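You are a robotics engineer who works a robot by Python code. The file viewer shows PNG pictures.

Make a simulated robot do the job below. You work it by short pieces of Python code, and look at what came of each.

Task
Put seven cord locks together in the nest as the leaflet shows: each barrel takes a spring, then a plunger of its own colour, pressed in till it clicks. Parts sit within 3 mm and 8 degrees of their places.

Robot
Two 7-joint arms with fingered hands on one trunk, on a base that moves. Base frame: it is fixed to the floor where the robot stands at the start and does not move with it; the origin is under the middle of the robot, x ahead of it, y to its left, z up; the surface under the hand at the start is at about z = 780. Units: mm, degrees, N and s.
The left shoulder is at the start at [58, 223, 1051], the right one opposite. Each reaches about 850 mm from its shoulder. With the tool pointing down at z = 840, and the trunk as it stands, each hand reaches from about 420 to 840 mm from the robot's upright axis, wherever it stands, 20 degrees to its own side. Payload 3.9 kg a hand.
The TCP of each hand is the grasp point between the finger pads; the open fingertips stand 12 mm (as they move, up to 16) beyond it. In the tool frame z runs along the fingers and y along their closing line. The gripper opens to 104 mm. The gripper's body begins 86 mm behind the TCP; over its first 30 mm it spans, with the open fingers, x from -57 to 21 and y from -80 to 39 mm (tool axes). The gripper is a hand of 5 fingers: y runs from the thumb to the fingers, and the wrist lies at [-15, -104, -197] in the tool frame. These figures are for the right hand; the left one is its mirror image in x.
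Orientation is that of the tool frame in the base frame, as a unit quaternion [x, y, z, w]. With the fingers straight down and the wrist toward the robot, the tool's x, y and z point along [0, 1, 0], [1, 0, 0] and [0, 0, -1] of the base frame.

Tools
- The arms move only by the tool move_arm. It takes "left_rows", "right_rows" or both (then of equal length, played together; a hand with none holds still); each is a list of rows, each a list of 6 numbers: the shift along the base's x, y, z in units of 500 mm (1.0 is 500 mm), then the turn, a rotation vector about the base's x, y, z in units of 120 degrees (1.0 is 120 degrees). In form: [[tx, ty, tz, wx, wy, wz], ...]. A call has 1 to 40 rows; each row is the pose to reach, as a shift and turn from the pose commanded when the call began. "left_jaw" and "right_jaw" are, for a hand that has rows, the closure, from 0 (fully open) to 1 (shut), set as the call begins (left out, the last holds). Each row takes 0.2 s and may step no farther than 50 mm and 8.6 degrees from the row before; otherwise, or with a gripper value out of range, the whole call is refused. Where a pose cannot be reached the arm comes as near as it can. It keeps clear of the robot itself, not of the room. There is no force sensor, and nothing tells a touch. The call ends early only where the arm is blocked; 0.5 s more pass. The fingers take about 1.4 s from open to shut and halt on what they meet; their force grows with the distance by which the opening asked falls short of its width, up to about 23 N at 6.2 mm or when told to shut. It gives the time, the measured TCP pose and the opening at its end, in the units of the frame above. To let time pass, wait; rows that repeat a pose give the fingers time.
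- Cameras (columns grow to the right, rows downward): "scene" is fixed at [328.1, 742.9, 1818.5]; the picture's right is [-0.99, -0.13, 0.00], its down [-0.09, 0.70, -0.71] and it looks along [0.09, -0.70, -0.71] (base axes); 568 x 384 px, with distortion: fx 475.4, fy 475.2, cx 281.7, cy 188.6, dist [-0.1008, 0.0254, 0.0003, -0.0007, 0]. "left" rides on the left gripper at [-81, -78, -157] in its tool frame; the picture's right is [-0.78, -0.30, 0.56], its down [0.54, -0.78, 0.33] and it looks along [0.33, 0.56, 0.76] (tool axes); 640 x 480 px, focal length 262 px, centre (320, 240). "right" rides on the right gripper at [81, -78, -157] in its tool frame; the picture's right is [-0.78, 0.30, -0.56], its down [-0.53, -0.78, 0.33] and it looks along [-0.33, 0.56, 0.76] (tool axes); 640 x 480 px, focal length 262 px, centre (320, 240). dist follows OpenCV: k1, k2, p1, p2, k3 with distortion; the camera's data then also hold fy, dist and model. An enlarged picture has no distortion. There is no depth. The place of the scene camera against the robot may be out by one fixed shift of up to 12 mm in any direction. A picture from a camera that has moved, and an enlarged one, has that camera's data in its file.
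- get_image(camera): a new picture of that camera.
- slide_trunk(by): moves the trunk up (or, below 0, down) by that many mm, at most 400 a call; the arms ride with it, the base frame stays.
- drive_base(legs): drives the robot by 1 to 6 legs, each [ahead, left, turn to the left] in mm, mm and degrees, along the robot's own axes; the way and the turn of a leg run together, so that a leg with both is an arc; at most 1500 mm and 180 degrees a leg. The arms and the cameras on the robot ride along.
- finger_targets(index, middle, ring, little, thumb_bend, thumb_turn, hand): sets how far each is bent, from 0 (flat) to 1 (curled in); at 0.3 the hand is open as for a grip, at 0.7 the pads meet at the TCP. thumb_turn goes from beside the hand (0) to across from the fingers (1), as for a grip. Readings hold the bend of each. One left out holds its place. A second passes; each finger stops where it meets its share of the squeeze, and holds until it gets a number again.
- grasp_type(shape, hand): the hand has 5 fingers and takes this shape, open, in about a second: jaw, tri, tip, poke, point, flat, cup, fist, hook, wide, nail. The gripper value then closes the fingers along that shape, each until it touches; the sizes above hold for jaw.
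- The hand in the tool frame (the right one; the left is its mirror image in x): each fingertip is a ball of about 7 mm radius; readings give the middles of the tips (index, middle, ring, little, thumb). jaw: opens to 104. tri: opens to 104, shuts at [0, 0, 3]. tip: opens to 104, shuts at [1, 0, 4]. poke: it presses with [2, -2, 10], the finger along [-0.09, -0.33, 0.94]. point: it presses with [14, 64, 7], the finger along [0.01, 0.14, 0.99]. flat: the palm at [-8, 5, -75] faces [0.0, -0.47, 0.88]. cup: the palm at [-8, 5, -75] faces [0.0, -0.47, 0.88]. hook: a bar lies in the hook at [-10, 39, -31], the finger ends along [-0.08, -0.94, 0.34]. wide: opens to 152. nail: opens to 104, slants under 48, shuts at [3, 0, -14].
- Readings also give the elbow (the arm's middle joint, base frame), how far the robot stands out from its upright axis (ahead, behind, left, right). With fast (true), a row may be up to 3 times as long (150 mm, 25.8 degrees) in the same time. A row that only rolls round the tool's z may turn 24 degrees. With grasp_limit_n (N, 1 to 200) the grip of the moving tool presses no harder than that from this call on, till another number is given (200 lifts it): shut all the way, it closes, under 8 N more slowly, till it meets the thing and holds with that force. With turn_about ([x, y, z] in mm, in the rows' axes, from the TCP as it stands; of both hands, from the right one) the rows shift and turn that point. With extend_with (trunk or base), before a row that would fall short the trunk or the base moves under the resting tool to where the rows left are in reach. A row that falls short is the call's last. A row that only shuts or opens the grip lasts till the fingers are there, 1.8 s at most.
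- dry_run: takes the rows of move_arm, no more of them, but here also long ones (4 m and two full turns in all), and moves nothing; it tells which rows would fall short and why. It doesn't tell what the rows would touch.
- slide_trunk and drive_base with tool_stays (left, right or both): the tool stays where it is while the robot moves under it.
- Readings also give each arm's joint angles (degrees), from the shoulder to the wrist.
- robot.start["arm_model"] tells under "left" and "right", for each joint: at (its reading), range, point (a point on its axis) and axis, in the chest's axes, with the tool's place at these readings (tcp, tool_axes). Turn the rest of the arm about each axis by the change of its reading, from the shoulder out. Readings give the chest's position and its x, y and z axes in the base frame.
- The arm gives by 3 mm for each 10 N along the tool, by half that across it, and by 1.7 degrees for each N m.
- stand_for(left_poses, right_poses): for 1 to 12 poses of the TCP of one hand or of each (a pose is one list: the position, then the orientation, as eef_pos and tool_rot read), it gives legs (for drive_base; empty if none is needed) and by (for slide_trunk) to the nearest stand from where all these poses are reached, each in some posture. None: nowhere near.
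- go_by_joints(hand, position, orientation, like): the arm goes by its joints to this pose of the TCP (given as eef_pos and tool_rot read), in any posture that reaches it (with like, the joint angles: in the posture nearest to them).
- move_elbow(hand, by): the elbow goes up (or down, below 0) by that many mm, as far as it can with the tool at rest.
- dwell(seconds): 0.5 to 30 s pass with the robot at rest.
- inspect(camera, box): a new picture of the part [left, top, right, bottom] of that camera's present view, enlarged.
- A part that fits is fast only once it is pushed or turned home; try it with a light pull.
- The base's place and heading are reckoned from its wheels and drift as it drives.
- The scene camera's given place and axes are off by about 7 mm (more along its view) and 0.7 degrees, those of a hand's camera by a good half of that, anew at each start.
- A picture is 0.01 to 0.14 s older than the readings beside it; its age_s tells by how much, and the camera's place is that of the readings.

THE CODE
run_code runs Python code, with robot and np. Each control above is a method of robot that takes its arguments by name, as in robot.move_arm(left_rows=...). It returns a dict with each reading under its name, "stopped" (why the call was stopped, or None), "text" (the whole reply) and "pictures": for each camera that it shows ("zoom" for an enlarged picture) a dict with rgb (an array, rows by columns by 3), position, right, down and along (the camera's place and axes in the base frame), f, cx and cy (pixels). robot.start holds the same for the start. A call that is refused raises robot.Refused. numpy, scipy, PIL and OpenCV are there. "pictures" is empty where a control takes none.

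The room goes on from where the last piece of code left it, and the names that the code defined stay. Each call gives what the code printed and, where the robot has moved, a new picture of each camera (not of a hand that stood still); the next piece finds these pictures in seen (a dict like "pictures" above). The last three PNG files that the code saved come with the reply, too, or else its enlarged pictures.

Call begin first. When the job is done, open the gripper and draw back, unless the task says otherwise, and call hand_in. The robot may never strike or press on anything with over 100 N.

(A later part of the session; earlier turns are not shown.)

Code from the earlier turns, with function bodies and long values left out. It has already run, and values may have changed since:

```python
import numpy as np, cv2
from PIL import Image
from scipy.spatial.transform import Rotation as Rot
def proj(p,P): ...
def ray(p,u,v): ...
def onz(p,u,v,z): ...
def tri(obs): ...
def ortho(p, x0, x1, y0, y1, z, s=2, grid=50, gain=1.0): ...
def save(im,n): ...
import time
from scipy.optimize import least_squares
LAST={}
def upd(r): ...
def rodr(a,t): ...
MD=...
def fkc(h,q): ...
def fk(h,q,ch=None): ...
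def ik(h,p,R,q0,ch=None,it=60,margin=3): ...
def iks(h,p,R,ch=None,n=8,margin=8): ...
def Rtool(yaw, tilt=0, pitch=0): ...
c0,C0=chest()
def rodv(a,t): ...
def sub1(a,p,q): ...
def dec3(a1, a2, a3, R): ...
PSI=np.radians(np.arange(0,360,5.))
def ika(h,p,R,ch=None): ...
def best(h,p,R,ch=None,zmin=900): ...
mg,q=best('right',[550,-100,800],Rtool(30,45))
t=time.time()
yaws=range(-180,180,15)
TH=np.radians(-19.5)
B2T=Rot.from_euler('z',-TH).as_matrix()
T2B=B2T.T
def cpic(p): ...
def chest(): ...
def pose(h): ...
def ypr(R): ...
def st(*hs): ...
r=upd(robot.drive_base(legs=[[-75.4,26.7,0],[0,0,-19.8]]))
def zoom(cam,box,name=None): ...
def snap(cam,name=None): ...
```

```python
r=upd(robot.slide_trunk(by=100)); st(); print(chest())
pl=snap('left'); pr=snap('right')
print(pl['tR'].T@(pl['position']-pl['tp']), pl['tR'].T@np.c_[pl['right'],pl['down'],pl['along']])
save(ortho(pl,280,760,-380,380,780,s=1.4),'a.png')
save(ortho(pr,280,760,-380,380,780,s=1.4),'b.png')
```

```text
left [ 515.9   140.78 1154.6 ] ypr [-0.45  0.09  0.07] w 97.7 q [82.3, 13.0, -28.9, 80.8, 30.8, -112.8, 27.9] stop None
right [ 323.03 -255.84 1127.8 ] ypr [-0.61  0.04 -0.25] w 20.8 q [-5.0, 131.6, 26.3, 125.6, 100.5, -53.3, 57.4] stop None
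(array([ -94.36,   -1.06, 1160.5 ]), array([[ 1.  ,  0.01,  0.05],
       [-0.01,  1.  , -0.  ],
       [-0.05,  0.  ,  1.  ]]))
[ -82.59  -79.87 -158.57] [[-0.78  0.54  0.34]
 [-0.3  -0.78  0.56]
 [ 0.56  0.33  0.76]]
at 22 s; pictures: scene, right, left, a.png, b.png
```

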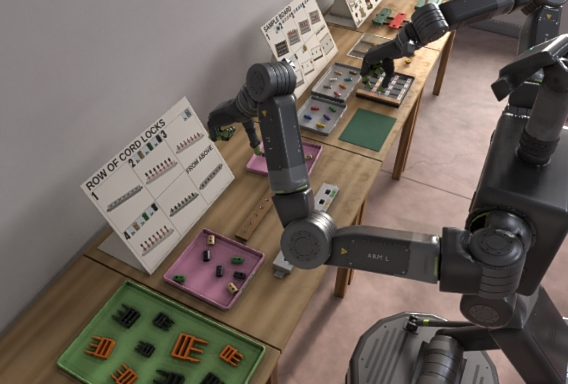

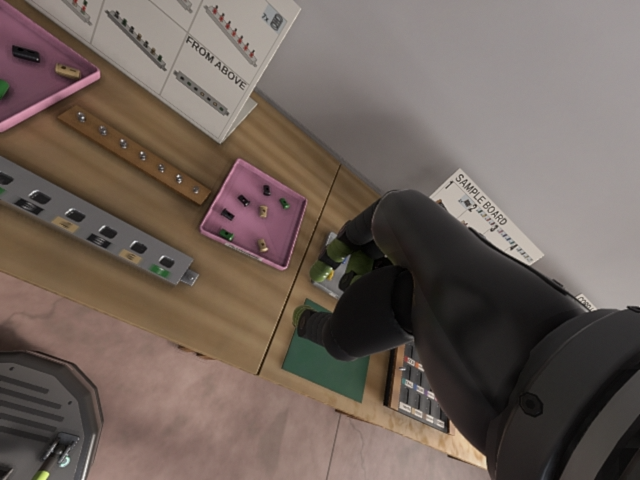

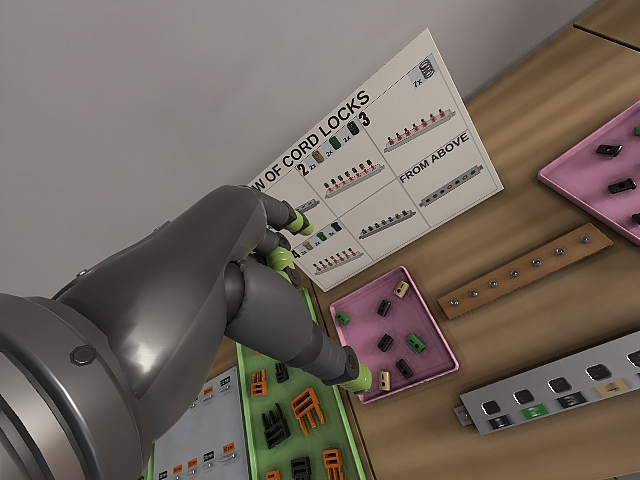

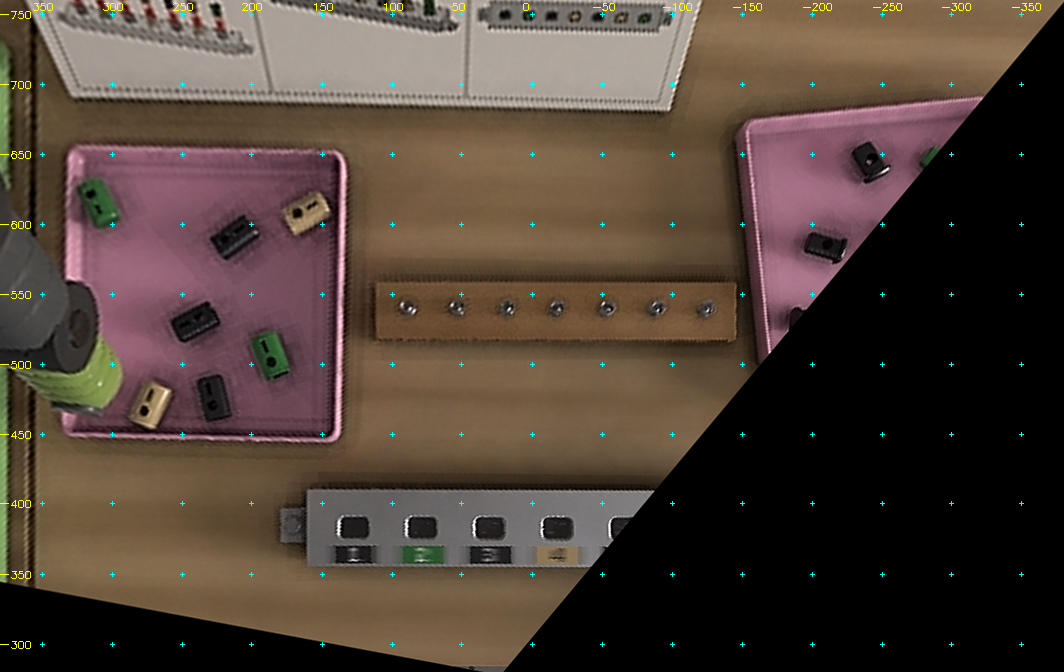

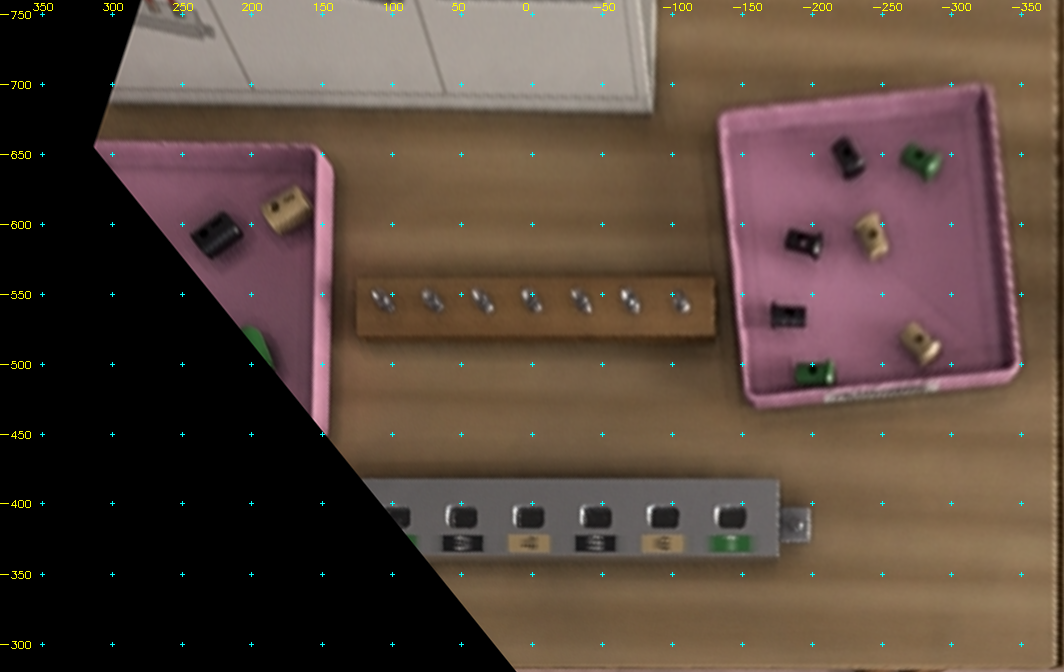

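```python
def rows_to(dp,dw,step=40,astep=7.5,hold=0,minrows=1):
    n=max(minrows,int(np.ceil(np.linalg.norm(dp)/step)),int(np.ceil(np.degrees(np.linalg.norm(dw))/astep)))
    a=np.r_[T2B@dp/500,np.degrees(T2B@dw)/120]
    return [list(a*(i+1)/n) for i in range(n)]+[list(a)]*hold
def rel(h,dp,dw=(0,0,0),jaw=None,step=40,astep=7.5,hold=0,minrows=1,**kw):
    a={h+'_rows':rows_to(np.asarray(dp,float),np.asarray(dw,float),step,astep,hold,minrows)}
    if jaw is not None: a[h+'_jaw']=float(jaw)
    r=upd(robot.move_arm(**a,**kw))
    if r['stopped']: print('STOPPED',r['stopped'])
    return r
def delta(h,p,R):
    p0,R0=pose(h); return np.asarray(p,float)-p0, (Rot.from_matrix(R@R0.T).as_rotvec() if R is not None else np.zeros(3))
def dry(h,p,R):
    dp,dw=delta(h,p,R); return robot.dry_run(**{h+'_rows':rows_to(dp,dw)})['text']
def go(h,p,R=None,jaw=None,step=40,astep=7.5,fix=0,**kw):
    dp,dw=delta(h,p,R)
    r=rel(h,dp,dw,jaw,step,astep,**kw)
    if r['stopped']: raise RuntimeError('stopped: '+str(r['stopped']))
    dp,dw=delta(h,p,R)
    if np.linalg.norm(dp)>6 or np.degrees(np.linalg.norm(dw))>3: print(r['text']); raise RuntimeError('short %s %s'%(dp,np.degrees(dw)))
    for i in range(fix):
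        dp,dw=delta(h,p,R)
        if np.linalg.norm(dp)<0.4 and np.degrees(np.linalg.norm(dw))<0.3: break
        rel(h,dp,dw)
    return r
def gj(h,p,R,like=None):
    kw=dict(hand=h,position=list(T2B@np.asarray(p,float)),orientation=list(Rot.from_matrix(T2B@R).as_quat()))
    if like is not None: kw['like']=[float(x) for x in like]
    r=upd(robot.go_by_joints(**kw))
    if r['stopped']: print('STOPPED',r['stopped'])
    return r
for P,yaw,tilt in [([390,-20,900],90,0),([390,-20,820],90,45),([390,-20,820],90,-45),([390,-20,900],0,0),([540,-20,810],90,0),([550,-230,800],0,-45),([550,-230,800],90,45),([500,200,800],30,-45),([500,200,800],100,45)]:
    Q,mg,E=ika('right',P,Rtool(yaw,tilt))
    print(P,yaw,tilt)
    k=np.argsort(-mg)[:40:8]
    for i in k: print('   ',Q[i].round(0),mg[i].round(0),E[i].round(0))
print(dry('right',[390,-100,950],Rtool(60)))
print(dry('left',[400,250,1000],Rtool(-60)))
```

```text
[390, -20, 900] 90 0
    [ 85.  30. -90.  89. 106. -56. -39.] 53.0 [ 232. -372. 1119.]
    [  97.   28. -106.   89.  119.  -46.  -44.] 41.0 [ 237. -365. 1172.]
    [ 85.  30. -90.  89. -74.  56. 141.] 31.0 [ 232. -372. 1119.]
    [ 64.  24. -57.  89. -96.  77. 143.] 29.0 [ 212. -344. 1018.]
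    [  53.   15.  -39.   89. -110.   91.  140.] 24.0 [ 195. -299.  965.]
[390, -20, 820] 90 45
    [  77.   36. -108.  112.   10.  -35.   15.] 32.0 [ 205. -402. 1078.]
    [ 35.  31. -56. 112.  29. -49. -41.] 32.0 [ 103. -377.  918.]
    [ 17.  13. -31. 112.  29. -62. -68.] 32.0 [  36. -289.  851.]
    [  9.  -5. -15. 112.  25. -71. -89.] 18.0 [  -3. -189.  837.]
    [  17.   13.  -31.  112. -151.   62.  112.] 13.0 [  36. -289.  851.]
[390, -20, 820] 90 -45
[390, -20, 900] 0 0
    [ 101.   20. -111.  109.   53.  -73.  100.] 35.0 [ 253. -319. 1198.]
    [ 105.   18. -115.  109. -125.   70.  -77.] 32.0 [ 252. -311. 1218.]
    [ 76.  22. -83. 109.  39. -91.  82.] 24.0 [ 239. -333. 1073.]
    [ 68.  21. -74. 109.  33. -96.  76.] 19.0 [ 227. -325. 1033.]
    [ 122.    7. -134.  109.   62.  -52.  116.] 13.0 [ 235. -251. 1304.]
[540, -20, 810] 90 0
[550, -230, 800] 0 -45
    [ 47.  33. -37.  56.  92. -46.   1.] 54.0 [ 145. -394.  967.]
    [ 42.  25. -17.  56.  75. -55.  -1.] 48.0 [ 143. -359.  939.]
    [ 41.  12.  11.  56.  52. -68.  -8.] 35.0 [ 155. -296.  920.]
    [  83.   39. -123.   56.   12.   24.  136.] 24.0 [ 200. -418. 1102.]
    [  75.   41. -104.   56.  -17.   25.  154.] 18.0 [ 184. -428. 1074.]
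[550, -230, 800] 90 45
    [ 61.  45. -75.  71. -68.  27.  71.] 68.0 [ 151. -443. 1033.]
    [ 48.  40. -50.  71. -88.  39.  76.] 63.0 [ 133. -423.  982.]
    [ 41.  33. -33.  71. -99.  48.  75.] 56.0 [ 125. -396.  948.]
    [  37.   26.  -19.   71. -110.   57.   72.] 49.0 [ 121. -362.  921.]
    [  35.   17.   -5.   71.   61.  -65. -112.] 40.0 [ 122. -322.  903.]
[500, 200, 800] 30 -45
[500, 200, 800] 100 45
    [ 68.  -6. -90.  54.  58. -22. -46.] 17.0 [ 236. -175. 1022.]
    [ 72.  -6. -99.  54.  60. -18. -39.] 17.0 [ 244. -174. 1042.]
    [  77.   -7. -107.   54.   60.  -14.  -31.] 16.0 [ 250. -169. 1063.]
    [  81.   -8. -116.   54.   58.  -10.  -19.] 15.0 [ 254. -161. 1083.]
    [  49.  -12.  -52.   54. -139.   39.  107.] 11.0 [ 181. -144.  950.]
every row is in reach
right fingertips at the last pose, as now bent (base frame): [[346.0, -215.0, 947.0], [336.0, -235.0, 998.0], [344.0, -249.0, 1006.0], [350.0, -258.0, 1013.0], [319.0, -237.0, 948.0]]
every row is in reach
left fingertips at the last pose, as now bent (base frame): [[470.0, 47.0, 1000.0], [467.0, 109.0, 1049.0], [483.0, 115.0, 1057.0], [493.0, 118.0, 1064.0], [449.0, 163.0, 1000.0]]
at 24 s; pictures: scene
```

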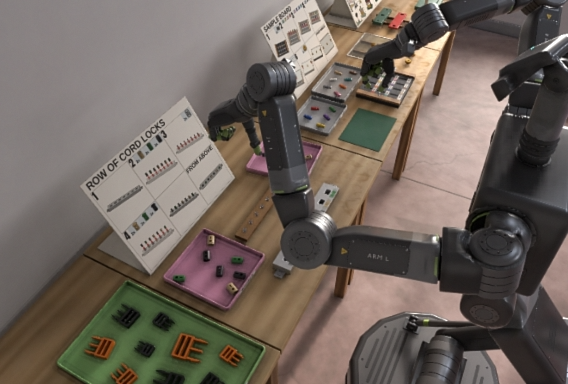

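```python
r=upd(robot.slide_trunk(by=-100)); print(chest())
go('left',[380,330,1020],Rtool(-40)); 
go('right',[400,-150,950],Rtool(45))
st()
for P,yaw,tilt in [([390,-20,900],90,0),([390,-20,820],90,45),([390,-20,820],90,-45),([390,-20,900],0,0),([540,-20,810],90,0),([540,-20,810],0,0),([550,-230,800],0,-45),([550,-230,800],90,45),([500,200,800],30,-45),([500,200,800],100,45)]:
    Q,mg,E=ika('right',P,Rtool(yaw,tilt))
    print(P,yaw,tilt)
    k=np.argsort(-mg)[:32:8]
    for i in k: print('   ',Q[i].round(0),mg[i].round(0),E[i].round(0))
```

```text
(array([ -60.02,   -0.36, 1056.9 ]), array([[ 0.99,  0.01,  0.17],
       [-0.01,  1.  , -0.  ],
       [-0.17,  0.  ,  0.99]]))
left [ 382.01  331.32 1020.6 ] ypr [-40.12  -0.27  -0.31] w 97.7 q [75.8, 67.0, -26.0, 105.6, 94.9, -95.5, -4.1] stop None
right [ 399.48 -152.07  948.2 ] ypr [45.08 -0.    0.  ] w 20.8 q [-30.0, 133.9, 44.6, 115.0, 113.2, -36.7, 8.4] stop None
[390, -20, 900] 90 0
    [104.  33. -88.  98. 112. -61. -29.] 46.0 [ 258. -388. 1076.]
    [ 84.  28. -60.  98.  95. -80. -25.] 35.0 [ 262. -366.  982.]
    [ 113.   33. -100.   98.  -60.   54.  146.] 26.0 [ 253. -386. 1115.]
    [ 72.  19. -42.  98.  82. -95. -25.] 20.0 [ 259. -321.  918.]
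[390, -20, 820] 90 45
    [ 118.   31. -128.  128.   12.  -38.   41.] 16.0 [ 252. -381. 1132.]
    [ 77.  41. -83. 128.  32. -53.  -8.] 16.0 [ 216. -424.  953.]
    [ 41.  24. -42. 128.  33. -73. -43.] 16.0 [ 145. -346.  799.]
    [ 23.  -6. -18. 128.  22. -91. -76.] 16.0 [  73. -184.  740.]
[390, -20, 820] 90 -45
    [  99.   13. -113.   53.  -20.   85.  130.] 30.0 [ 298. -282. 1041.]
    [ 103.   11. -123.   53.  -11.   83.  126.] 24.0 [ 300. -272. 1060.]
    [ 82.  14. -73.  53. 124. -96. -36.] 19.0 [ 284. -286.  959.]
    [ 76.  11. -58.  53. -69. 102. 148.] 13.0 [ 277. -273.  931.]
[390, -20, 900] 0 0
    [ 134.   18. -117.  117.   74.  -67.  102.] 27.0 [ 243. -308. 1221.]
    [ 113.   23.  -95.  117. -116.   87.  -86.] 27.0 [ 276. -337. 1119.]
    [ 141.   14. -124.  117.   78.  -58.  105.] 23.0 [ 224. -286. 1256.]
    [ 147.    9. -131.  117.   81.  -49.  107.] 16.0 [ 204. -259. 1285.]
[540, -20, 810] 90 0
    [ 95.  13. -89.  49. 119. -67. -62.] 36.0 [ 297. -283. 1026.]
    [ 91.  13. -79.  49. -70.  71. 120.] 36.0 [ 295. -281. 1006.]
    [ 85.  11. -64.  49. -84.  77. 121.] 34.0 [ 292. -272.  978.]
    [ 80.   8. -50.  49. -98.  84. 121.] 31.0 [ 287. -256.  954.]
[540, -20, 810] 0 0
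    [ 94.  17. -90.  83.  50. -73.  72.] 40.0 [ 293. -302. 1023.]
    [ 107.   15. -109.   83. -118.   62. -100.] 38.0 [ 294. -291. 1089.]
    [  91.   17.  -86.   83. -133.   76. -111.] 31.0 [ 291. -301. 1006.]
    [ 70.   9. -54.  83.  24. -90.  50.] 25.0 [ 264. -261.  900.]
[550, -230, 800] 0 -45
    [ 62.  51. -53.  79.  95. -42.  23.] 65.0 [ 155. -467.  928.]
    [ 76.  55. -76.  79. 109. -32.  20.] 55.0 [ 163. -480.  974.]
    [ 45.  21.   2.  79.  58. -77.  14.] 38.0 [ 168. -341.  813.]
    [ 49.   3.  25.  79.  36. -91.   0.] 24.0 [ 198. -250.  812.]
[550, -230, 800] 90 45
    [ 83.  56. -85.  91. 103. -29. -86.] 53.0 [ 163. -486.  997.]
    [ 47.  38. -24.  91.  73. -61. -87.] 53.0 [ 147. -419.  852.]
    [ 89.  56. -93.  91. -72.  25.  92.] 53.0 [ 167. -486. 1015.]
    [  44.   31.  -15.   91. -113.   68.   90.] 47.0 [ 149. -390.  829.]
[500, 200, 800] 30 -45
    [ 85.   1. -88.  56. 107. -33.  22.] 24.0 [ 293. -214.  969.]
    [ 76.  -0. -70.  56.  88. -42.  24.] 23.0 [ 279. -205.  928.]
    [  76.   -0.  -70.   56.  -92.   42. -156.] 16.0 [ 279. -205.  928.]
    [  85.    1.  -88.   56.  -73.   33. -158.] 14.0 [ 293. -214.  969.]
[500, 200, 800] 100 45
    [ 85.   1. -88.  76.  50. -36. -28.] 24.0 [ 293. -211.  967.]
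    [ 76.  -0. -76.  76.  46. -43. -38.] 23.0 [ 277. -205.  924.]
    [ 102.   -2. -112.   76.   50.  -21.   -2.] 21.0 [ 303. -194. 1057.]
    [ 62.  -6. -57.  76.  37. -54. -54.] 17.0 [ 240. -174.  864.]
at 33 s; pictures: scene, right, left
```

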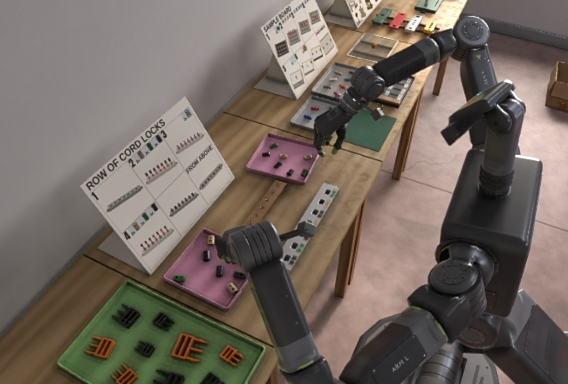

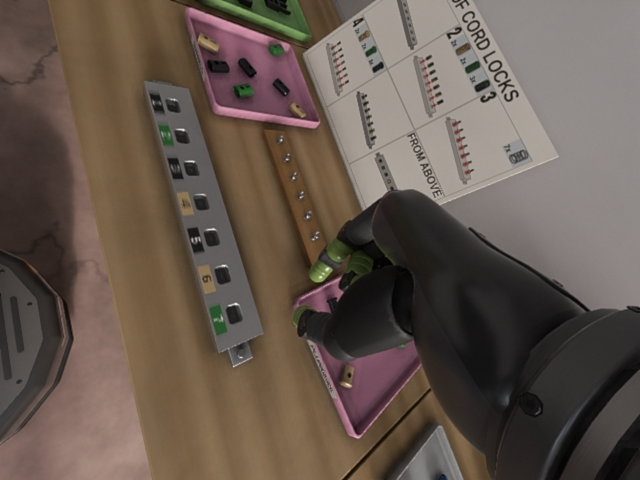

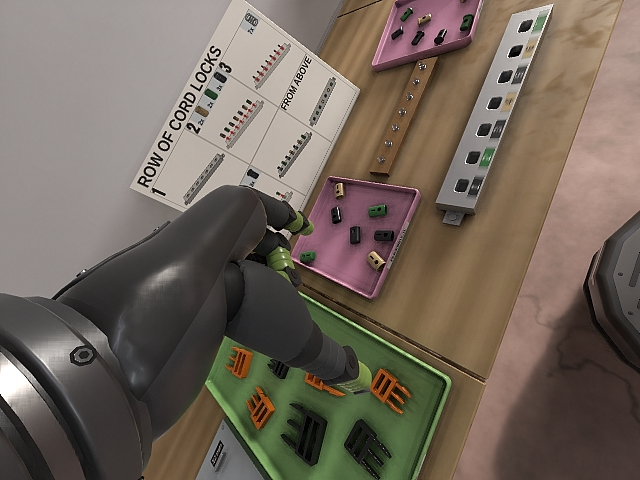

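```python
go('right',[380,-250,1020],Rtool(45))
Q,mg,E=ika('right',[380,-250,1020],Rtool(45))
for i in np.argsort(-mg)[:40:4]: print('   ',Q[i].round(0),mg[i].round(0),E[i].round(0))
st('right')
try:
    gj('right',[380,-250,1020],Rtool(45),like=[120,55,-95,115,110,-70,20])
except robot.Refused as e: print(e)
st('right')
```

```text
[117.  68. -80. 110. 106. -75.   0.] 34.0 [ 108. -519. 1099.]
    [ 138.   67. -105.  110.  112.  -67.   -3.] 32.0 [  89. -518. 1137.]
    [ 92.  62. -48. 110.  98. -87.   3.] 28.0 [ 138. -507. 1044.]
    [ 147.   66. -117.  110.  116.  -63.   -4.] 23.0 [  81. -515. 1157.]
    [ 155.   64. -127.  110.  120.  -59.   -7.] 15.0 [  73. -510. 1176.]
    [-52. 112.  87. 110. 109. -71.  -1.] 14.0 [  98. -519. 1118.]
    [  76.   49.  -22.  110.   87. -104.    4.] 11.0 [ 182. -468.  981.]
    [  74.   46.  -18.  110.   84. -109.    3.] 6.0 [ 192. -455.  969.]
    [164. -19. 140. 110.  72.  73.  71.] 4.0 [ 124. -128. 1328.]
    [ -1. 144.   8. 110. -14.  38. 138.] 3.0 [  40. -414. 1310.]
right [ 381.09 -250.24 1021.3 ] ypr [45.08 -0.16 -0.04] w 20.8 q [-20.2, 118.2, 46.9, 109.4, 122.9, -57.3, -8.8] stop None
right [ 380.78 -250.25 1020.8 ] ypr [45.08 -0.03 -0.26] w 20.8 q [119.8, 67.7, -83.1, 109.8, 106.9, -73.8, -0.1] stop None
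at 42 s; pictures: scene, right
```

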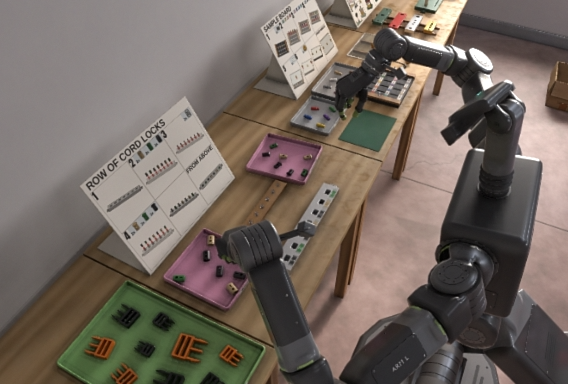

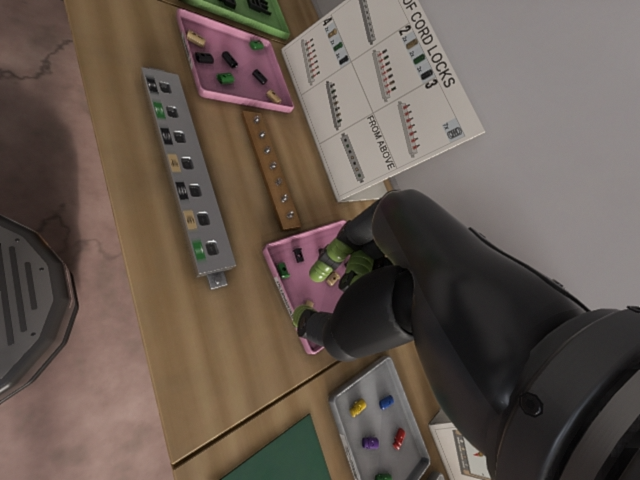

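```python
def look(cam,P,half=30,name=None,ref=None):
    p=ref or snap(cam); P=np.asarray(P,float)
    u,v=proj(p,P)[0]; z=(P-p['position'])@p['along']; 
    w=max(half*p['f']/z*np.hypot(1,np.hypot(u-p['cx'],v-p['cy'])/p['f']),40 if cam!='scene' else 32)
    H,W=p['rgb'].shape[:2]; wx=w*W/H
    wx=min(wx,W/2);w=min(w,H/2)
    u=np.clip(u,wx,W-wx); v=np.clip(v,w,H-w)
    return zoom(cam,[u-wx,v-w,u+wx,v+w],name)
CAL={'right':[],'left':[]}
tgt=np.array([388,-10,800.])
for yaw,tilt,pit,d in [(45,0,0,90),(0,0,0,80),(0,-30,0,90),(45,-30,0,100),(90,-25,0,90),(90,0,0,70),(120,0,0,110),(100,30,0,110),(60,25,-15,110),(60,0,20,150)]:
    R=Rtool(yaw,tilt,pit); P=tgt-R@np.array([35,0,d])
    go('right',P,R)
    p=snap('right'); z=look('right',tgt,55,ref=p); CAL['right'].append((p,z))
    print(P,LAST['right_joint angles'],p['tR'].T@(p['position']-p['tp']))
def mosaic(ims,n):
    h=max(i.shape[0] for i in ims);w=max(i.shape[1] for i in ims); m=-(-len(ims)//n)
    out=np.zeros((h*m,w*n,3),np.uint8)
    for k,i in enumerate(ims): out[k//n*h:k//n*h+i.shape[0],k%n*w:k%n*w+i.shape[1]]=i
    return out
save(mosaic([ortho(z,345,425,-90,70,800,s=3,grid=20) for p,z in CAL['right']],2),'a.png')
```

```text
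[412.75 -34.75 890.  ] [109.8, 36.4, -95.7, 111.6, 77.3, -55.7, 35.7] [  80.72  -79.25 -157.03]
[388. -45. 880.] [112.1, 27.9, -97.6, 120.3, 61.3, -84.6, 94.7] [  80.28  -78.97 -158.1 ]
[388.   -85.31 860.44] [99.0, 55.1, -93.9, 129.0, 52.2, -53.6, 96.2] [  80.41  -78.86 -157.46]
[444.79 -66.79 869.1 ] [97.0, 42.0, -88.9, 90.4, 116.7, -50.8, 2.8] [  80.77  -78.86 -156.56]
[457.76 -10.   866.78] [95.2, 12.5, -81.7, 50.1, 125.4, -87.3, -45.5] [  83.01  -77.97 -157.3 ]
[423. -10. 870.] [98.9, 28.8, -85.9, 90.1, 108.5, -61.8, -33.6] [  82.88  -77.28 -156.93]
[418.31   7.5  910.  ] [100.1, 18.0, -79.7, 73.7, 120.9, -83.5, -64.0] [  80.35  -77.23 -157.38]
[363.69 -14.29 912.76] [103.0, 41.4, -85.5, 122.7, 81.9, -49.7, -24.3] [  82.07  -79.76 -156.56]
[362.35 -28.06 911.09] [94.7, 43.0, -81.0, 135.6, 45.1, -62.1, 28.9] [  82.47  -79.24 -157.21]
[443.96  16.93 940.95] [107.1, 11.8, -80.8, 75.7, 93.6, -85.6, 4.1] [  81.6   -78.04 -157.41]
at 67 s; pictures: scene, right, a.png
```

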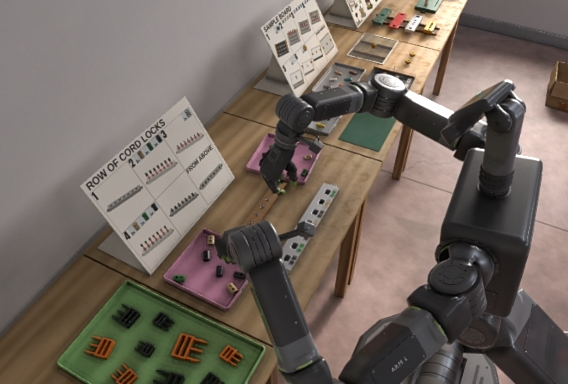

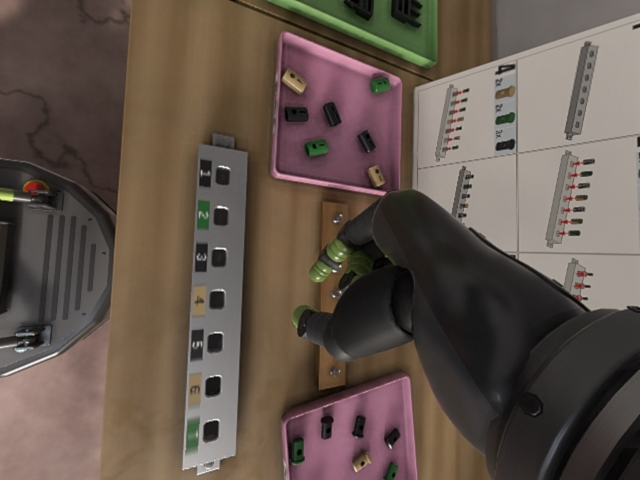

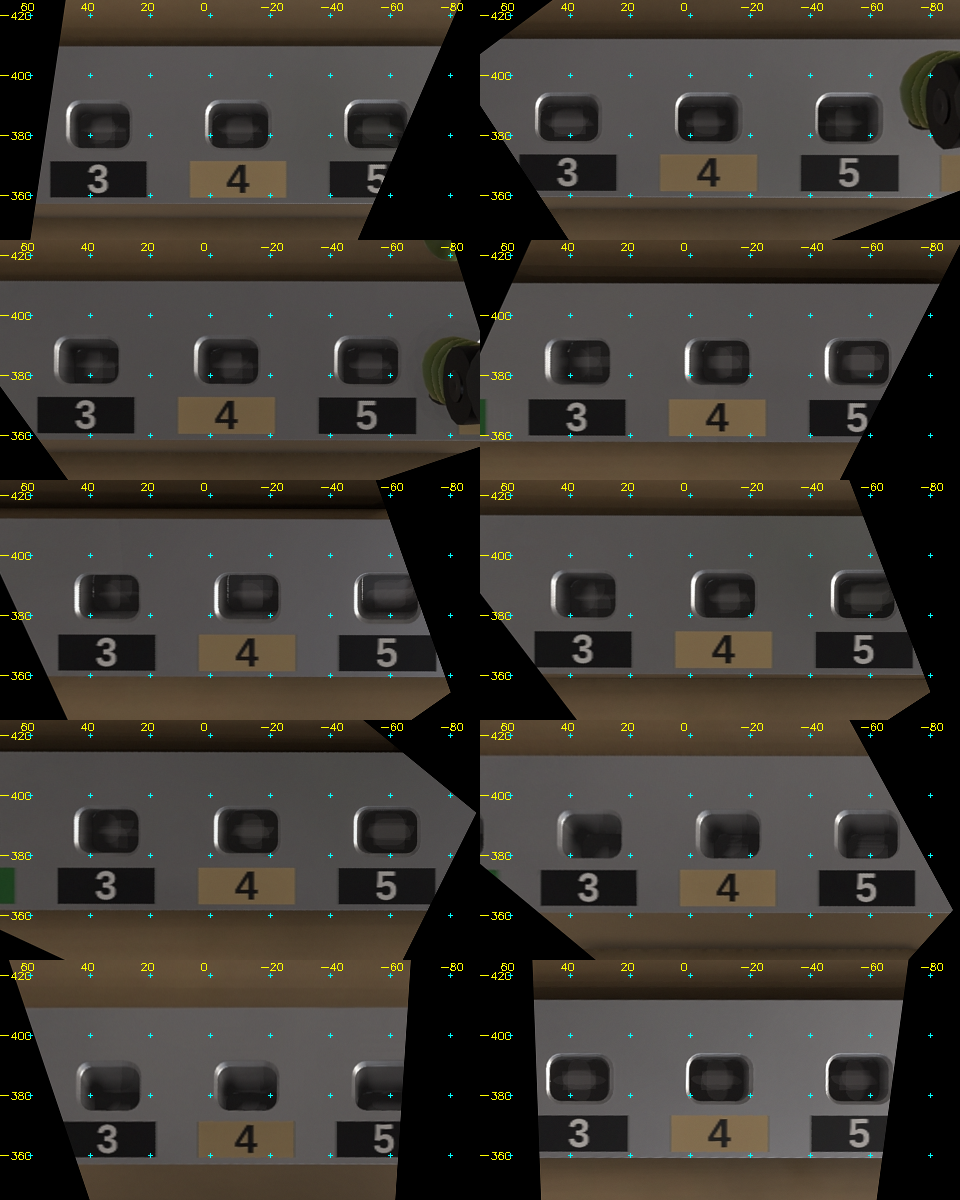

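```python
def gray(im): return cv2.cvtColor(im,cv2.COLOR_RGB2GRAY).astype(np.float32)
def patch(p,c,hu,hv,s): return ortho(p,c[0]-hu,c[0]+hu,c[1]-hv,c[1]+hv,c[2],s=s,grid=0)
def match(p,c,T,hu,hv,s,m=9):
    I=patch(p,c,hu+m,hv+m,s)
    r=cv2.matchTemplate(gray(I),gray(T),cv2.TM_CCOEFF_NORMED); i,j=np.unravel_index(r.argmax(),r.shape)
    if i in(0,r.shape[0]-1) or j in(0,r.shape[1]-1): return None,0
    if (I[i:i+T.shape[0],j:j+T.shape[1]].sum(-1)==0).mean()>0.01: return None,0
    di=.5*(r[i-1,j]-r[i+1,j])/(r[i-1,j]-2*r[i,j]+r[i+1,j]); dj=.5*(r[i,j-1]-r[i,j+1])/(r[i,j-1]-2*r[i,j]+r[i,j+1])
    return np.array([c[0]+m-(i+di)/s,c[1]+m-(j+dj)/s,c[2]]),r[i,j]
pref,zref=CAL['right'][9]
LAB=[np.array([367.2,-9.4+46.7*(3-i),800]) for i in range(7)]
TPL={}
for i in range(7):
    TPL[i]=patch(zref if i==3 else (CAL['right'][3][1] if i==2 else (CAL['right'][5][1] if i==4 else pref)),LAB[i]+([0,0,0] if i not in(2,4) else ([-1.3,0.5,0] if i==2 else [1.3,-1.7,0])),8,18,5)
save(mosaic([TPL[i] for i in range(7)],4),'a.png')
def getobs(views):
    obs=[]
    for k,(p,z) in enumerate(views):
        for i in range(7):
            for q,w in((z,1.0),(p,0.35)):
                X,sc=match(q,LAB[i],TPL[i],8,18,5)
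                if sc>0.85:
                    u,v=proj(q,X)[0]; obs.append((k,i,np.array([(u-q['cx'])/q['f'],(v-q['cy'])/q['f']]),w)); break
    return obs
OBS={'right':getobs(CAL['right'])}
print(len(OBS['right']))
def camR(p): return Rot.from_matrix(np.c_[p['right'],p['down'],p['along']]).as_matrix()
for p,z in CAL['right']: print(np.degrees(Rot.from_matrix(p['tR'].T@camR(p)).as_rotvec()), z['position']-p['position'], z['tp']-p['tp'])
MN={'right':(np.array([81,-78,-157.]),Rot.from_matrix([p['tR'].T@camR(p) for p,z in CAL['right']]).mean().as_matrix())}
def ba(h,mode):
    V=CAL[h];obs=OBS[h]
    def f(x):
        dR=Rot.from_rotvec(x[3:6]/200).as_matrix(); L=np.c_[x[6:20].reshape(7,2),np.full(7,x[20])]; out=[]
        for k,i,xy,w in obs:
            p=V[k][0]
            if mode=='cam': Rc=camR(p); pc=p['position']
            else: Rc=p['tR']@MN[h][1]; pc=p['tp']+p['tR']@MN[h][0]
            d=(Rc@dR).T@(L[i]-(pc+Rc@x[:3])); out+=list(w*(d[:2]/d[2]-xy)*d[2])
        return np.array(out)
    s=least_squares(f,np.r_[np.zeros(6),np.array(LAB)[:,:2].ravel(),800],loss='soft_l1')
    print(mode,s.x[:6],s.x[6:],np.sqrt((s.fun**2).mean()))
    print(np.array([s.fun[2*j:2*j+2] for j,o in enumerate(obs) if o[1]==3]).T)
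    return s
s1=ba('right','cam');s2=ba('right','tcp')
```

```text
46
[-38.6   38.64 143.64] [ 1.32  0.47 -1.2 ] [0. 0. 0.]
[-38.58  38.46 143.63] [ 0.06  0.13 -0.1 ] [0. 0. 0.]
[-38.54  38.65 143.8 ] [-0.13  0.38  0.  ] [0. 0. 0.]
[-38.58  38.33 143.64] [ 0.25  0.19 -0.2 ] [0. 0. 0.]
[-38.53  38.45 143.72] [ 0.71  0.68 -0.8 ] [0. 0. 0.]
[-38.7   38.64 143.71] [-0.44 -0.26  0.4 ] [0. 0. 0.]
[-38.44  38.52 143.67] [ 0.05 -0.73 -0.2 ] [0. 0. 0.]
[-38.51  38.55 143.62] [-0.09 -0.03  0.2 ] [0. 0. 0.]
[-38.82  38.44 143.5 ] [ 0.   0.  -0.1] [0. 0. 0.]
[-38.74  38.62 143.68] [ 0.21  0.6  -0.5 ] [0. 0. 0.]
cam [ 6.32 -2.87 -4.65 -0.97  0.15  3.58] [ 372.37  136.24  371.58   88.16  370.2    39.9   369.54   -7.8   369.11  -56.    368.1  -103.36  367.32 -148.86  801.35] 0.44831042641270213
[[ 1.3  -0.41 -0.09 -0.04  1.28 -1.78 -0.94 -0.22  0.64  0.1 ]
 [-0.15  0.91 -0.08 -0.5  -0.16  0.05  0.17 -0.35 -0.72  0.68]]
tcp [ 3.38 -2.83 -5.95  0.91  1.31 -1.33] [ 369.72  135.95  369.97   88.13  369.74   40.22  370.09   -7.61  371.04  -54.81  371.3  -103.51  371.37 -150.14  801.29] 0.5604003388451719
[[ 1.96  0.25  0.17 -0.02  0.4  -1.13  0.42 -1.5   0.31  0.48]
 [ 0.22  1.52 -0.18  0.46 -1.06 -1.67 -0.07  0.68 -0.25 -0.72]]
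at 67 s; pictures: a.png
```

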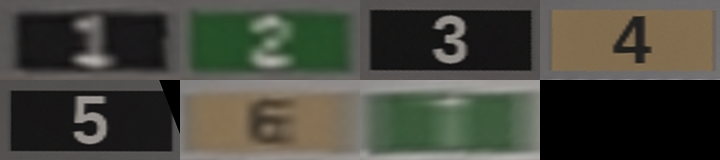

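```python
def lab4(q):
    X,sc=match(q,LAB[3],TPL[3],8,18,5); return X
for j in range(4):
    for k in range(3):
        p=snap('right'); z=look('right',tgt,55,ref=p)
        X=lab4(z); u,v=proj(z,X)[0]
        print(j,p['tp'],p['position'],z['position'],np.degrees(Rot.from_matrix(camR(z)@camR(pref).T).as_rotvec()),X[:2],np.array([(u-z['cx'])/z['f'],(v-z['cy'])/z['f']])*300,LAST['clock'])
    rel('right',[0,0,0])
```

```text
0 [443.99  17.62 939.8 ] [ 364.57   42.96 1114.2 ] [ 364.57   42.96 1114.2 ] [-0.01 -0.08 -0.01] [367.26  -9.43] [-138.35   68.91] 65.9
0 [443.99  17.62 939.8 ] [ 364.57   42.96 1114.2 ] [ 364.57   42.96 1114.2 ] [-0.01 -0.08 -0.01] [367.26  -9.44] [-138.34   68.93] 65.9
0 [443.99  17.62 939.8 ] [ 364.57   42.96 1114.2 ] [ 364.57   42.96 1114.2 ] [-0.01 -0.08 -0.01] [367.26  -9.43] [-138.34   68.92] 65.9
1 [444.31  17.31 939.7 ] [ 364.57   42.96 1114.2 ] [ 364.57   42.96 1114.2 ] [-0.01 -0.08 -0.01] [367.25  -9.43] [-138.35   68.91] 70.3
1 [444.31  17.31 939.7 ] [ 364.57   42.96 1114.2 ] [ 364.57   42.96 1114.2 ] [-0.01 -0.08 -0.01] [367.25  -9.43] [-138.36   68.92] 70.3
1 [444.31  17.31 939.7 ] [ 364.57   42.96 1114.2 ] [ 364.57   42.96 1114.2 ] [-0.01 -0.08 -0.01] [367.25  -9.43] [-138.35   68.92] 70.3
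2 [444.31  17.31 939.7 ] [ 364.57   42.96 1114.2 ] [ 364.57   42.96 1114.2 ] [-0.01 -0.08 -0.01] [367.25  -9.42] [-138.35   68.91] 72.2
2 [444.31  17.31 939.7 ] [ 364.57   42.96 1114.2 ] [ 364.57   42.96 1114.2 ] [-0.01 -0.08 -0.01] [367.25  -9.43] [-138.35   68.91] 72.2
2 [444.31  17.31 939.7 ] [ 364.57   42.96 1114.2 ] [ 364.57   42.96 1114.2 ] [-0.01 -0.08 -0.01] [367.25  -9.43] [-138.35   68.91] 72.2
3 [444.31  17.31 939.7 ] [ 364.57   42.96 1114.2 ] [ 364.57   42.96 1114.2 ] [-0.01 -0.08 -0.01] [367.25  -9.43] [-138.35   68.91] 74.1
3 [444.31  17.31 939.7 ] [ 364.57   42.96 1114.2 ] [ 364.57   42.96 1114.2 ] [-0.01 -0.08 -0.01] [367.26  -9.43] [-138.35   68.92] 74.1
3 [444.31  17.31 939.7 ] [ 364.57   42.96 1114.2 ] [ 364.57   42.96 1114.2 ] [-0.01 -0.08 -0.01] [367.25  -9.43] [-138.35   68.92] 74.1
at 76 s; pictures: scene, 092_zoom.png, 094_zoom.png, 096_zoom.png
```

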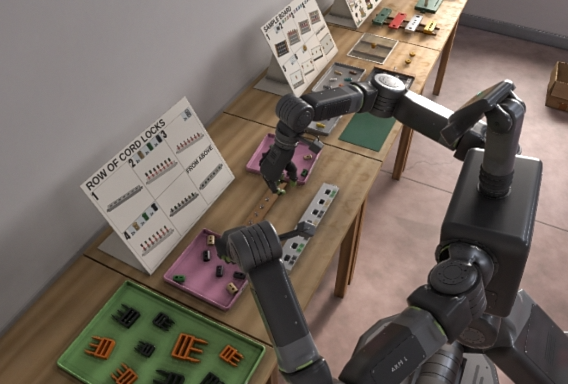

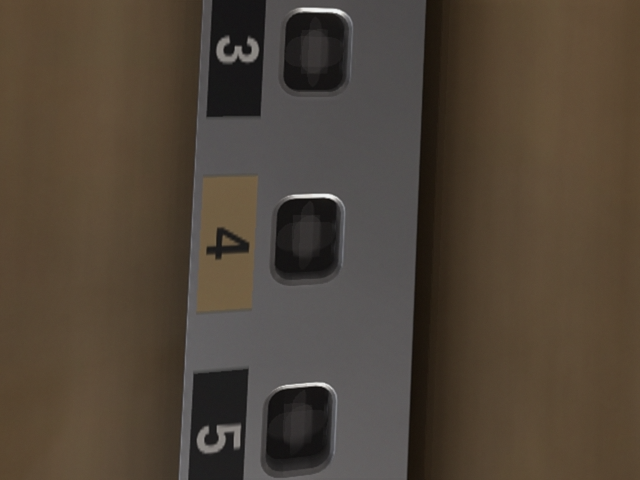

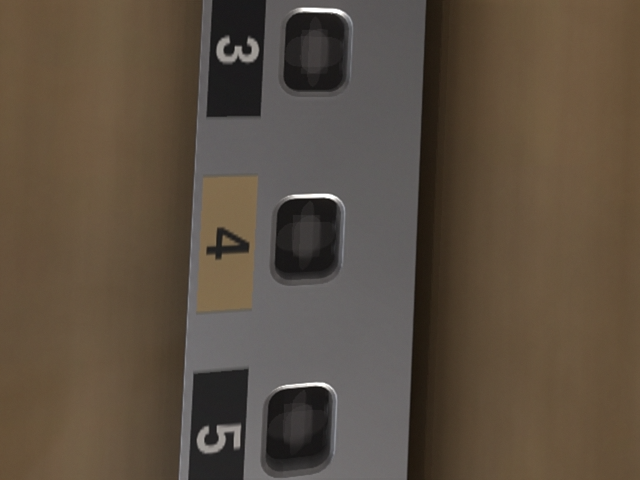

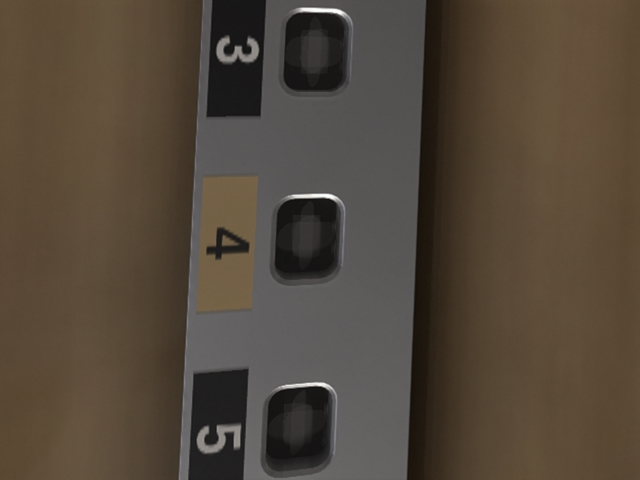

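```python
def getobs(views,full=True):
    obs=[]
    for k,(p,z) in enumerate(views):
        for i in range(7):
            for q,w in((z,1.0),(p,0.2)):
                if q is p and not full: continue
                X,sc=match(q,LAB[i],TPL[i],8,18,5)
                if sc>0.85:
                    u,v=proj(q,X)[0]; obs.append((q,i,np.array([(u-q['cx'])/q['f'],(v-q['cy'])/q['f']]),w)); break
    return obs
def ba(obs):
    def f(x):
        dR=Rot.from_rotvec(x[3:6]/200).as_matrix(); L=np.c_[x[6:20].reshape(7,2),np.full(7,x[20])]; out=[]
        for p,i,xy,w in obs:
            Rc=camR(p); pc=p['position']
            d=(Rc@dR).T@(L[i]-(pc+Rc@x[:3])); out+=list(w*(d[:2]/d[2]-xy)*d[2])
        return np.r_[out,x[:6]*0.02]
    s=least_squares(f,np.r_[np.zeros(6),np.array(LAB)[:,:2].ravel(),800],loss='soft_l1')
    print(s.x[:6],s.x[6:],np.sqrt((s.fun**2).mean()))
    print(np.array([s.fun[2*j:2*j+2] for j,o in enumerate(obs) if o[1]==3]).T)
    return s
s=ba(getobs(CAL['right']))
print(np.array([z['tR'].T@(z['position']-z['tp']) for p,z in CAL['right']]))
```

```text
[ 6.57 -3.49 -5.59 -0.63 -0.12  1.91] [ 371.19  136.87  370.79   88.63  369.94   40.08  369.69   -7.67  369.6   -56.08  368.8  -104.    368.45 -150.1   800.78] 0.30526114962451645
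[[ 0.7  -0.58  0.22  0.02  0.36 -1.18  0.01 -0.18  0.64 -0.23]
 [-0.15  0.79 -0.09 -0.38 -0.52  0.58  0.39 -0.23 -0.87  0.76]]
[[  80.12  -77.98 -155.84]
 [  80.41  -78.91 -158.  ]
 [  80.74  -78.99 -157.27]
 [  80.63  -78.54 -156.4 ]
 [  82.01  -77.3  -156.88]
 [  83.32  -77.54 -157.33]
 [  80.68  -77.89 -157.19]
 [  82.06  -79.78 -156.78]
 [  82.51  -79.26 -157.12]
 [  81.72  -77.28 -157.16]]
at 76 s; pictures: none, as the robot has not moved
```

```python
def wait(t=0.7): return upd(robot.dwell(seconds=t))
p0=snap('right'); base=None; cum=np.zeros(3)
for d in [(0,0,0),(2,0,0),(2,0,0),(0,2,0),(0,2,0),(-1,0,0),(-1,0,0),(0,-1,0),(0,-.5,0),(0,-.5,0),(-2,-2,0),(30,0,0),(-30,0,0)]:
    rel('right',d); wait(); cum+=d
    z=look('right',tgt,55,ref=p0); q=dict(z); 
    for k in('position','right','down','along'): q[k]=p0[k]
    X=lab4(q)
    if base is None: base=(z['tp'],z['position'],X,camR(z))
    print(cum,'tcp',z['tp']-base[0],'cam',z['position']-base[1],'rot',np.degrees(Rot.from_matrix(camR(z)@base[3].T).as_rotvec()),'seen',None if X is None else (base[2]-X)[:2])
save(z['rgb'][::4,::4],'a.png')
```

```text
[0. 0. 0.] tcp [0. 0. 0.] cam [0. 0. 0.] rot [0. 0. 0.] seen [0. 0.]
[2. 0. 0.] tcp [ 3.39 -0.28  0.4 ] cam [ 1.25 -1.15  0.2 ] rot [-0.03 -0.01  0.09] seen [ 2.45 -0.15]
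[4. 0. 0.] tcp [4.2  0.43 0.6 ] cam [4.55 0.34 0.2 ] rot [-0.03  0.08  0.03] seen [ 3.98 -0.02]
[4. 2. 0.] tcp [4.54 2.46 0.5 ] cam [4.95 1.01 1.2 ] rot [-0.02  0.1  -0.  ] seen [4.64 1.74]
[4. 4. 0.] tcp [3.85 3.8  1.4 ] cam [5.26 2.82 0.9 ] rot [-0.04  0.04  0.09] seen [4.3  3.62]
[3. 4. 0.] tcp [3.22 3.48 0.7 ] cam [2.24 3.55 0.6 ] rot [-0.08  0.03 -0.01] seen [3.34 3.82]
[2. 4. 0.] tcp [3.5  3.89 0.6 ] cam [2.61 2.52 0.9 ] rot [-0.05  0.09 -0.02] seen [2.34 4.07]
[2. 3. 0.] tcp [1.96 3.45 2.2 ] cam [ 2.22  1.21 -0.6 ] rot [-0.02  0.08 -0.  ] seen [2.09 3.09]
[2.  2.5 0. ] tcp [1.96 3.45 2.2 ] cam [ 2.22  1.21 -0.6 ] rot [-0.02  0.08  0.  ] seen [2.07 3.12]
[2. 2. 0.] tcp [2.98 3.28 0.9 ] cam [1.92 2.06 0.9 ] rot [-0.    0.08  0.01] seen [1.81 2.35]
[0. 0. 0.] tcp [ 0.1  -0.28  2.1 ] cam [0.15 0.48 1.4 ] rot [-0.01  0.05  0.07] seen [0.04 0.3 ]
[30.  0.  0.] tcp [30.08 -0.17  1.2 ] cam [29.11 -0.41  1.5 ] rot [-0.02  0.05 -0.01] seen [8.73 4.52]
[0. 0. 0.] tcp [-0.96 -1.19  1.  ] cam [-1.33 -0.15  0.8 ] rot [-0.04  0.04 -0.03] seen [-0.44 -0.62]
at 102 s; pictures: scene, a.png
```

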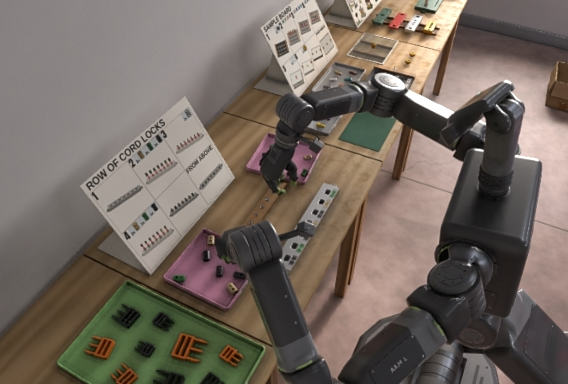

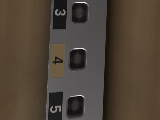

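```python
CMD={h:list(pose(h)) for h in('left','right')}
def sync(h): CMD[h]=list(pose(h))
def rel(h,dp,dw=(0,0,0),jaw=None,step=40,astep=7.5,hold=0,minrows=1,**kw):
    dp=np.asarray(dp,float);dw=np.asarray(dw,float)
    a={h+'_rows':rows_to(dp,dw,step,astep,hold,minrows)}
    if jaw is not None: a[h+'_jaw']=float(jaw)
    r=upd(robot.move_arm(**a,**kw))
    CMD[h]=[CMD[h][0]+dp,Rot.from_rotvec(dw).as_matrix()@CMD[h][1]]
    if r['stopped']: print('STOPPED',r['stopped']); sync(h)
    return r
def delta(h,p,R):
    p0,R0=CMD[h]; return np.asarray(p,float)-p0, (Rot.from_matrix(R@R0.T).as_rotvec() if R is not None else np.zeros(3))
def err(h):
    p,R=pose(h); return p-CMD[h][0],np.degrees(Rot.from_matrix(R@CMD[h][1].T).as_rotvec())
def go(h,p,R=None,jaw=None,step=40,astep=7.5,tol=6,**kw):
    dp,dw=delta(h,p,R)
    r=rel(h,dp,dw,jaw,step,astep,**kw)
    if r['stopped']: raise RuntimeError('stopped: '+str(r['stopped']))
    e,w=err(h)
    if np.linalg.norm(e)>tol or np.linalg.norm(w)>3: print(r['text']); sync(h); raise RuntimeError('short %s %s'%(e,w))
    return r
def gj(h,p,R,like=None):
    kw=dict(hand=h,position=list(T2B@np.asarray(p,float)),orientation=list(Rot.from_matrix(T2B@R).as_quat()))
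    if like is not None: kw['like']=[float(x) for x in like]
    r=upd(robot.go_by_joints(**kw)); CMD[h]=[np.asarray(p,float),R]
    if r['stopped']: print('STOPPED',r['stopped']); sync(h)
    return r
# fresh templates, from a corrected camera
HE={'right':s.x[:6].copy(),'left':np.zeros(6)}
def cor(p,he=None):
    h=p['hand']
    if h=='scene': return p
    x=HE[h] if he is None else he
    raw=p.get('raw',p); q=dict(p); q['raw']=raw
    Rc=camR(raw); q['position']=raw['position']+Rc@x[:3]; R=Rc@Rot.from_rotvec(x[3:]/200).as_matrix()
    q['right'],q['down'],q['along']=R.T
    return q
LAB=[np.array([369.7,-7.7+48*(3-i),801]) for i in range(7)]
p0=cor(snap('right'))
ims=[]
for i in range(7):
    z=cor(look('right',LAB[i],25,ref=p0)); TPL[i]=patch(z,LAB[i],8,18,5); ims.append(patch(z,LAB[i]+[8,0,0],25,24,5))
save(mosaic(ims,4),'a.png')
def calview(h,labs=(0,1,2,3,4,5,6)):
    wait(0.8); p=cor(snap(h)); out=[]
    for i in labs:
        u,v=proj(p,LAB[i])[0]
        if not(25<u<615 and 25<v<455): continue
        z=cor(look(h,LAB[i],32,ref=p)); X,sc=match(z,LAB[i],TPL[i],8,18,5)
        if sc>0.88:
            u,v=proj(z,X)[0]; out.append((i,np.array([(u-z['cx'])/z['f'],(v-z['cy'])/z['f']])))
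    raw=z['raw']
    return dict(h=h,cp=raw['position'],cR=camR(raw),tp=raw['tp'],tR=raw['tR'],cmd=[a.copy() for a in CMD[h]],obs=out)
VW={'right':[],'left':[]}
t=time.time()
for yaw,tilt,pit,d,ox,oy in [(60,0,20,150,35,0),(90,0,0,60,35,0),(120,10,0,80,35,0),(100,35,0,90,25,0),(70,40,0,110,25,30),(45,20,-10,80,35,0),(20,0,0,60,35,0),(0,-20,0,60,45,0),(0,-40,0,90,35,0),(45,-40,0,80,35,0),(90,-30,0,70,35,0),(80,0,-20,160,35,0)]:
    R=Rtool(yaw,tilt,pit); P=tgt-R@np.array([ox,oy,d])
    go('right',P,R); v=calview('right'); VW['right'].append(v)
    print(P,len(v['obs']),*err('right'))
print(time.time()-t)
```

```text
[443.96  16.93 940.95] 7 [0.86 1.62 1.35] [ 0.3   0.07 -0.34]
[423. -10. 860.] 5 [0.77 2.32 0.9 ] [ 0.21  0.15 -0.08]
[405.82   0.29 884.86] 5 [0.97 1.93 1.14] [ 0.25  0.34 -0.21]
[357.33 -15.41 888.06] 5 [1.88 1.62 0.64] [0.29 0.43 0.25]
[329.29 -20.56 900.33] 6 [2.52 1.74 0.07] [0.55 0.23 0.02]
[382.38 -24.03 886.  ] 6 [1.11 2.18 0.9 ] [0.17 0.1  0.27]
[399.97 -42.89 860.  ] 7 [ 1.79  1.21 -1.  ] [ 0.05 -0.15  0.15]
[388.   -72.81 840.99] 5 [0.81 0.87 0.21] [-0.06 -0.09 -0.2 ]
[388.   -94.66 846.45] 5 [0.89 0.05 0.05] [ 0.17 -0.11 -0.14]
[443.32 -65.32 838.79] 5 [0.7  1.37 1.31] [ 0.32 -0.03 -0.36]
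[453.31 -10.   843.12] 6 [0.4  1.36 0.78] [ 0.15  0.27 -0.23]
[412.97 -69.97 950.35] 5 [-0.63  2.01  0.95] [0.44 0.29 0.02]
125.12832283973694
at 159 s; pictures: scene, right, a.png
```

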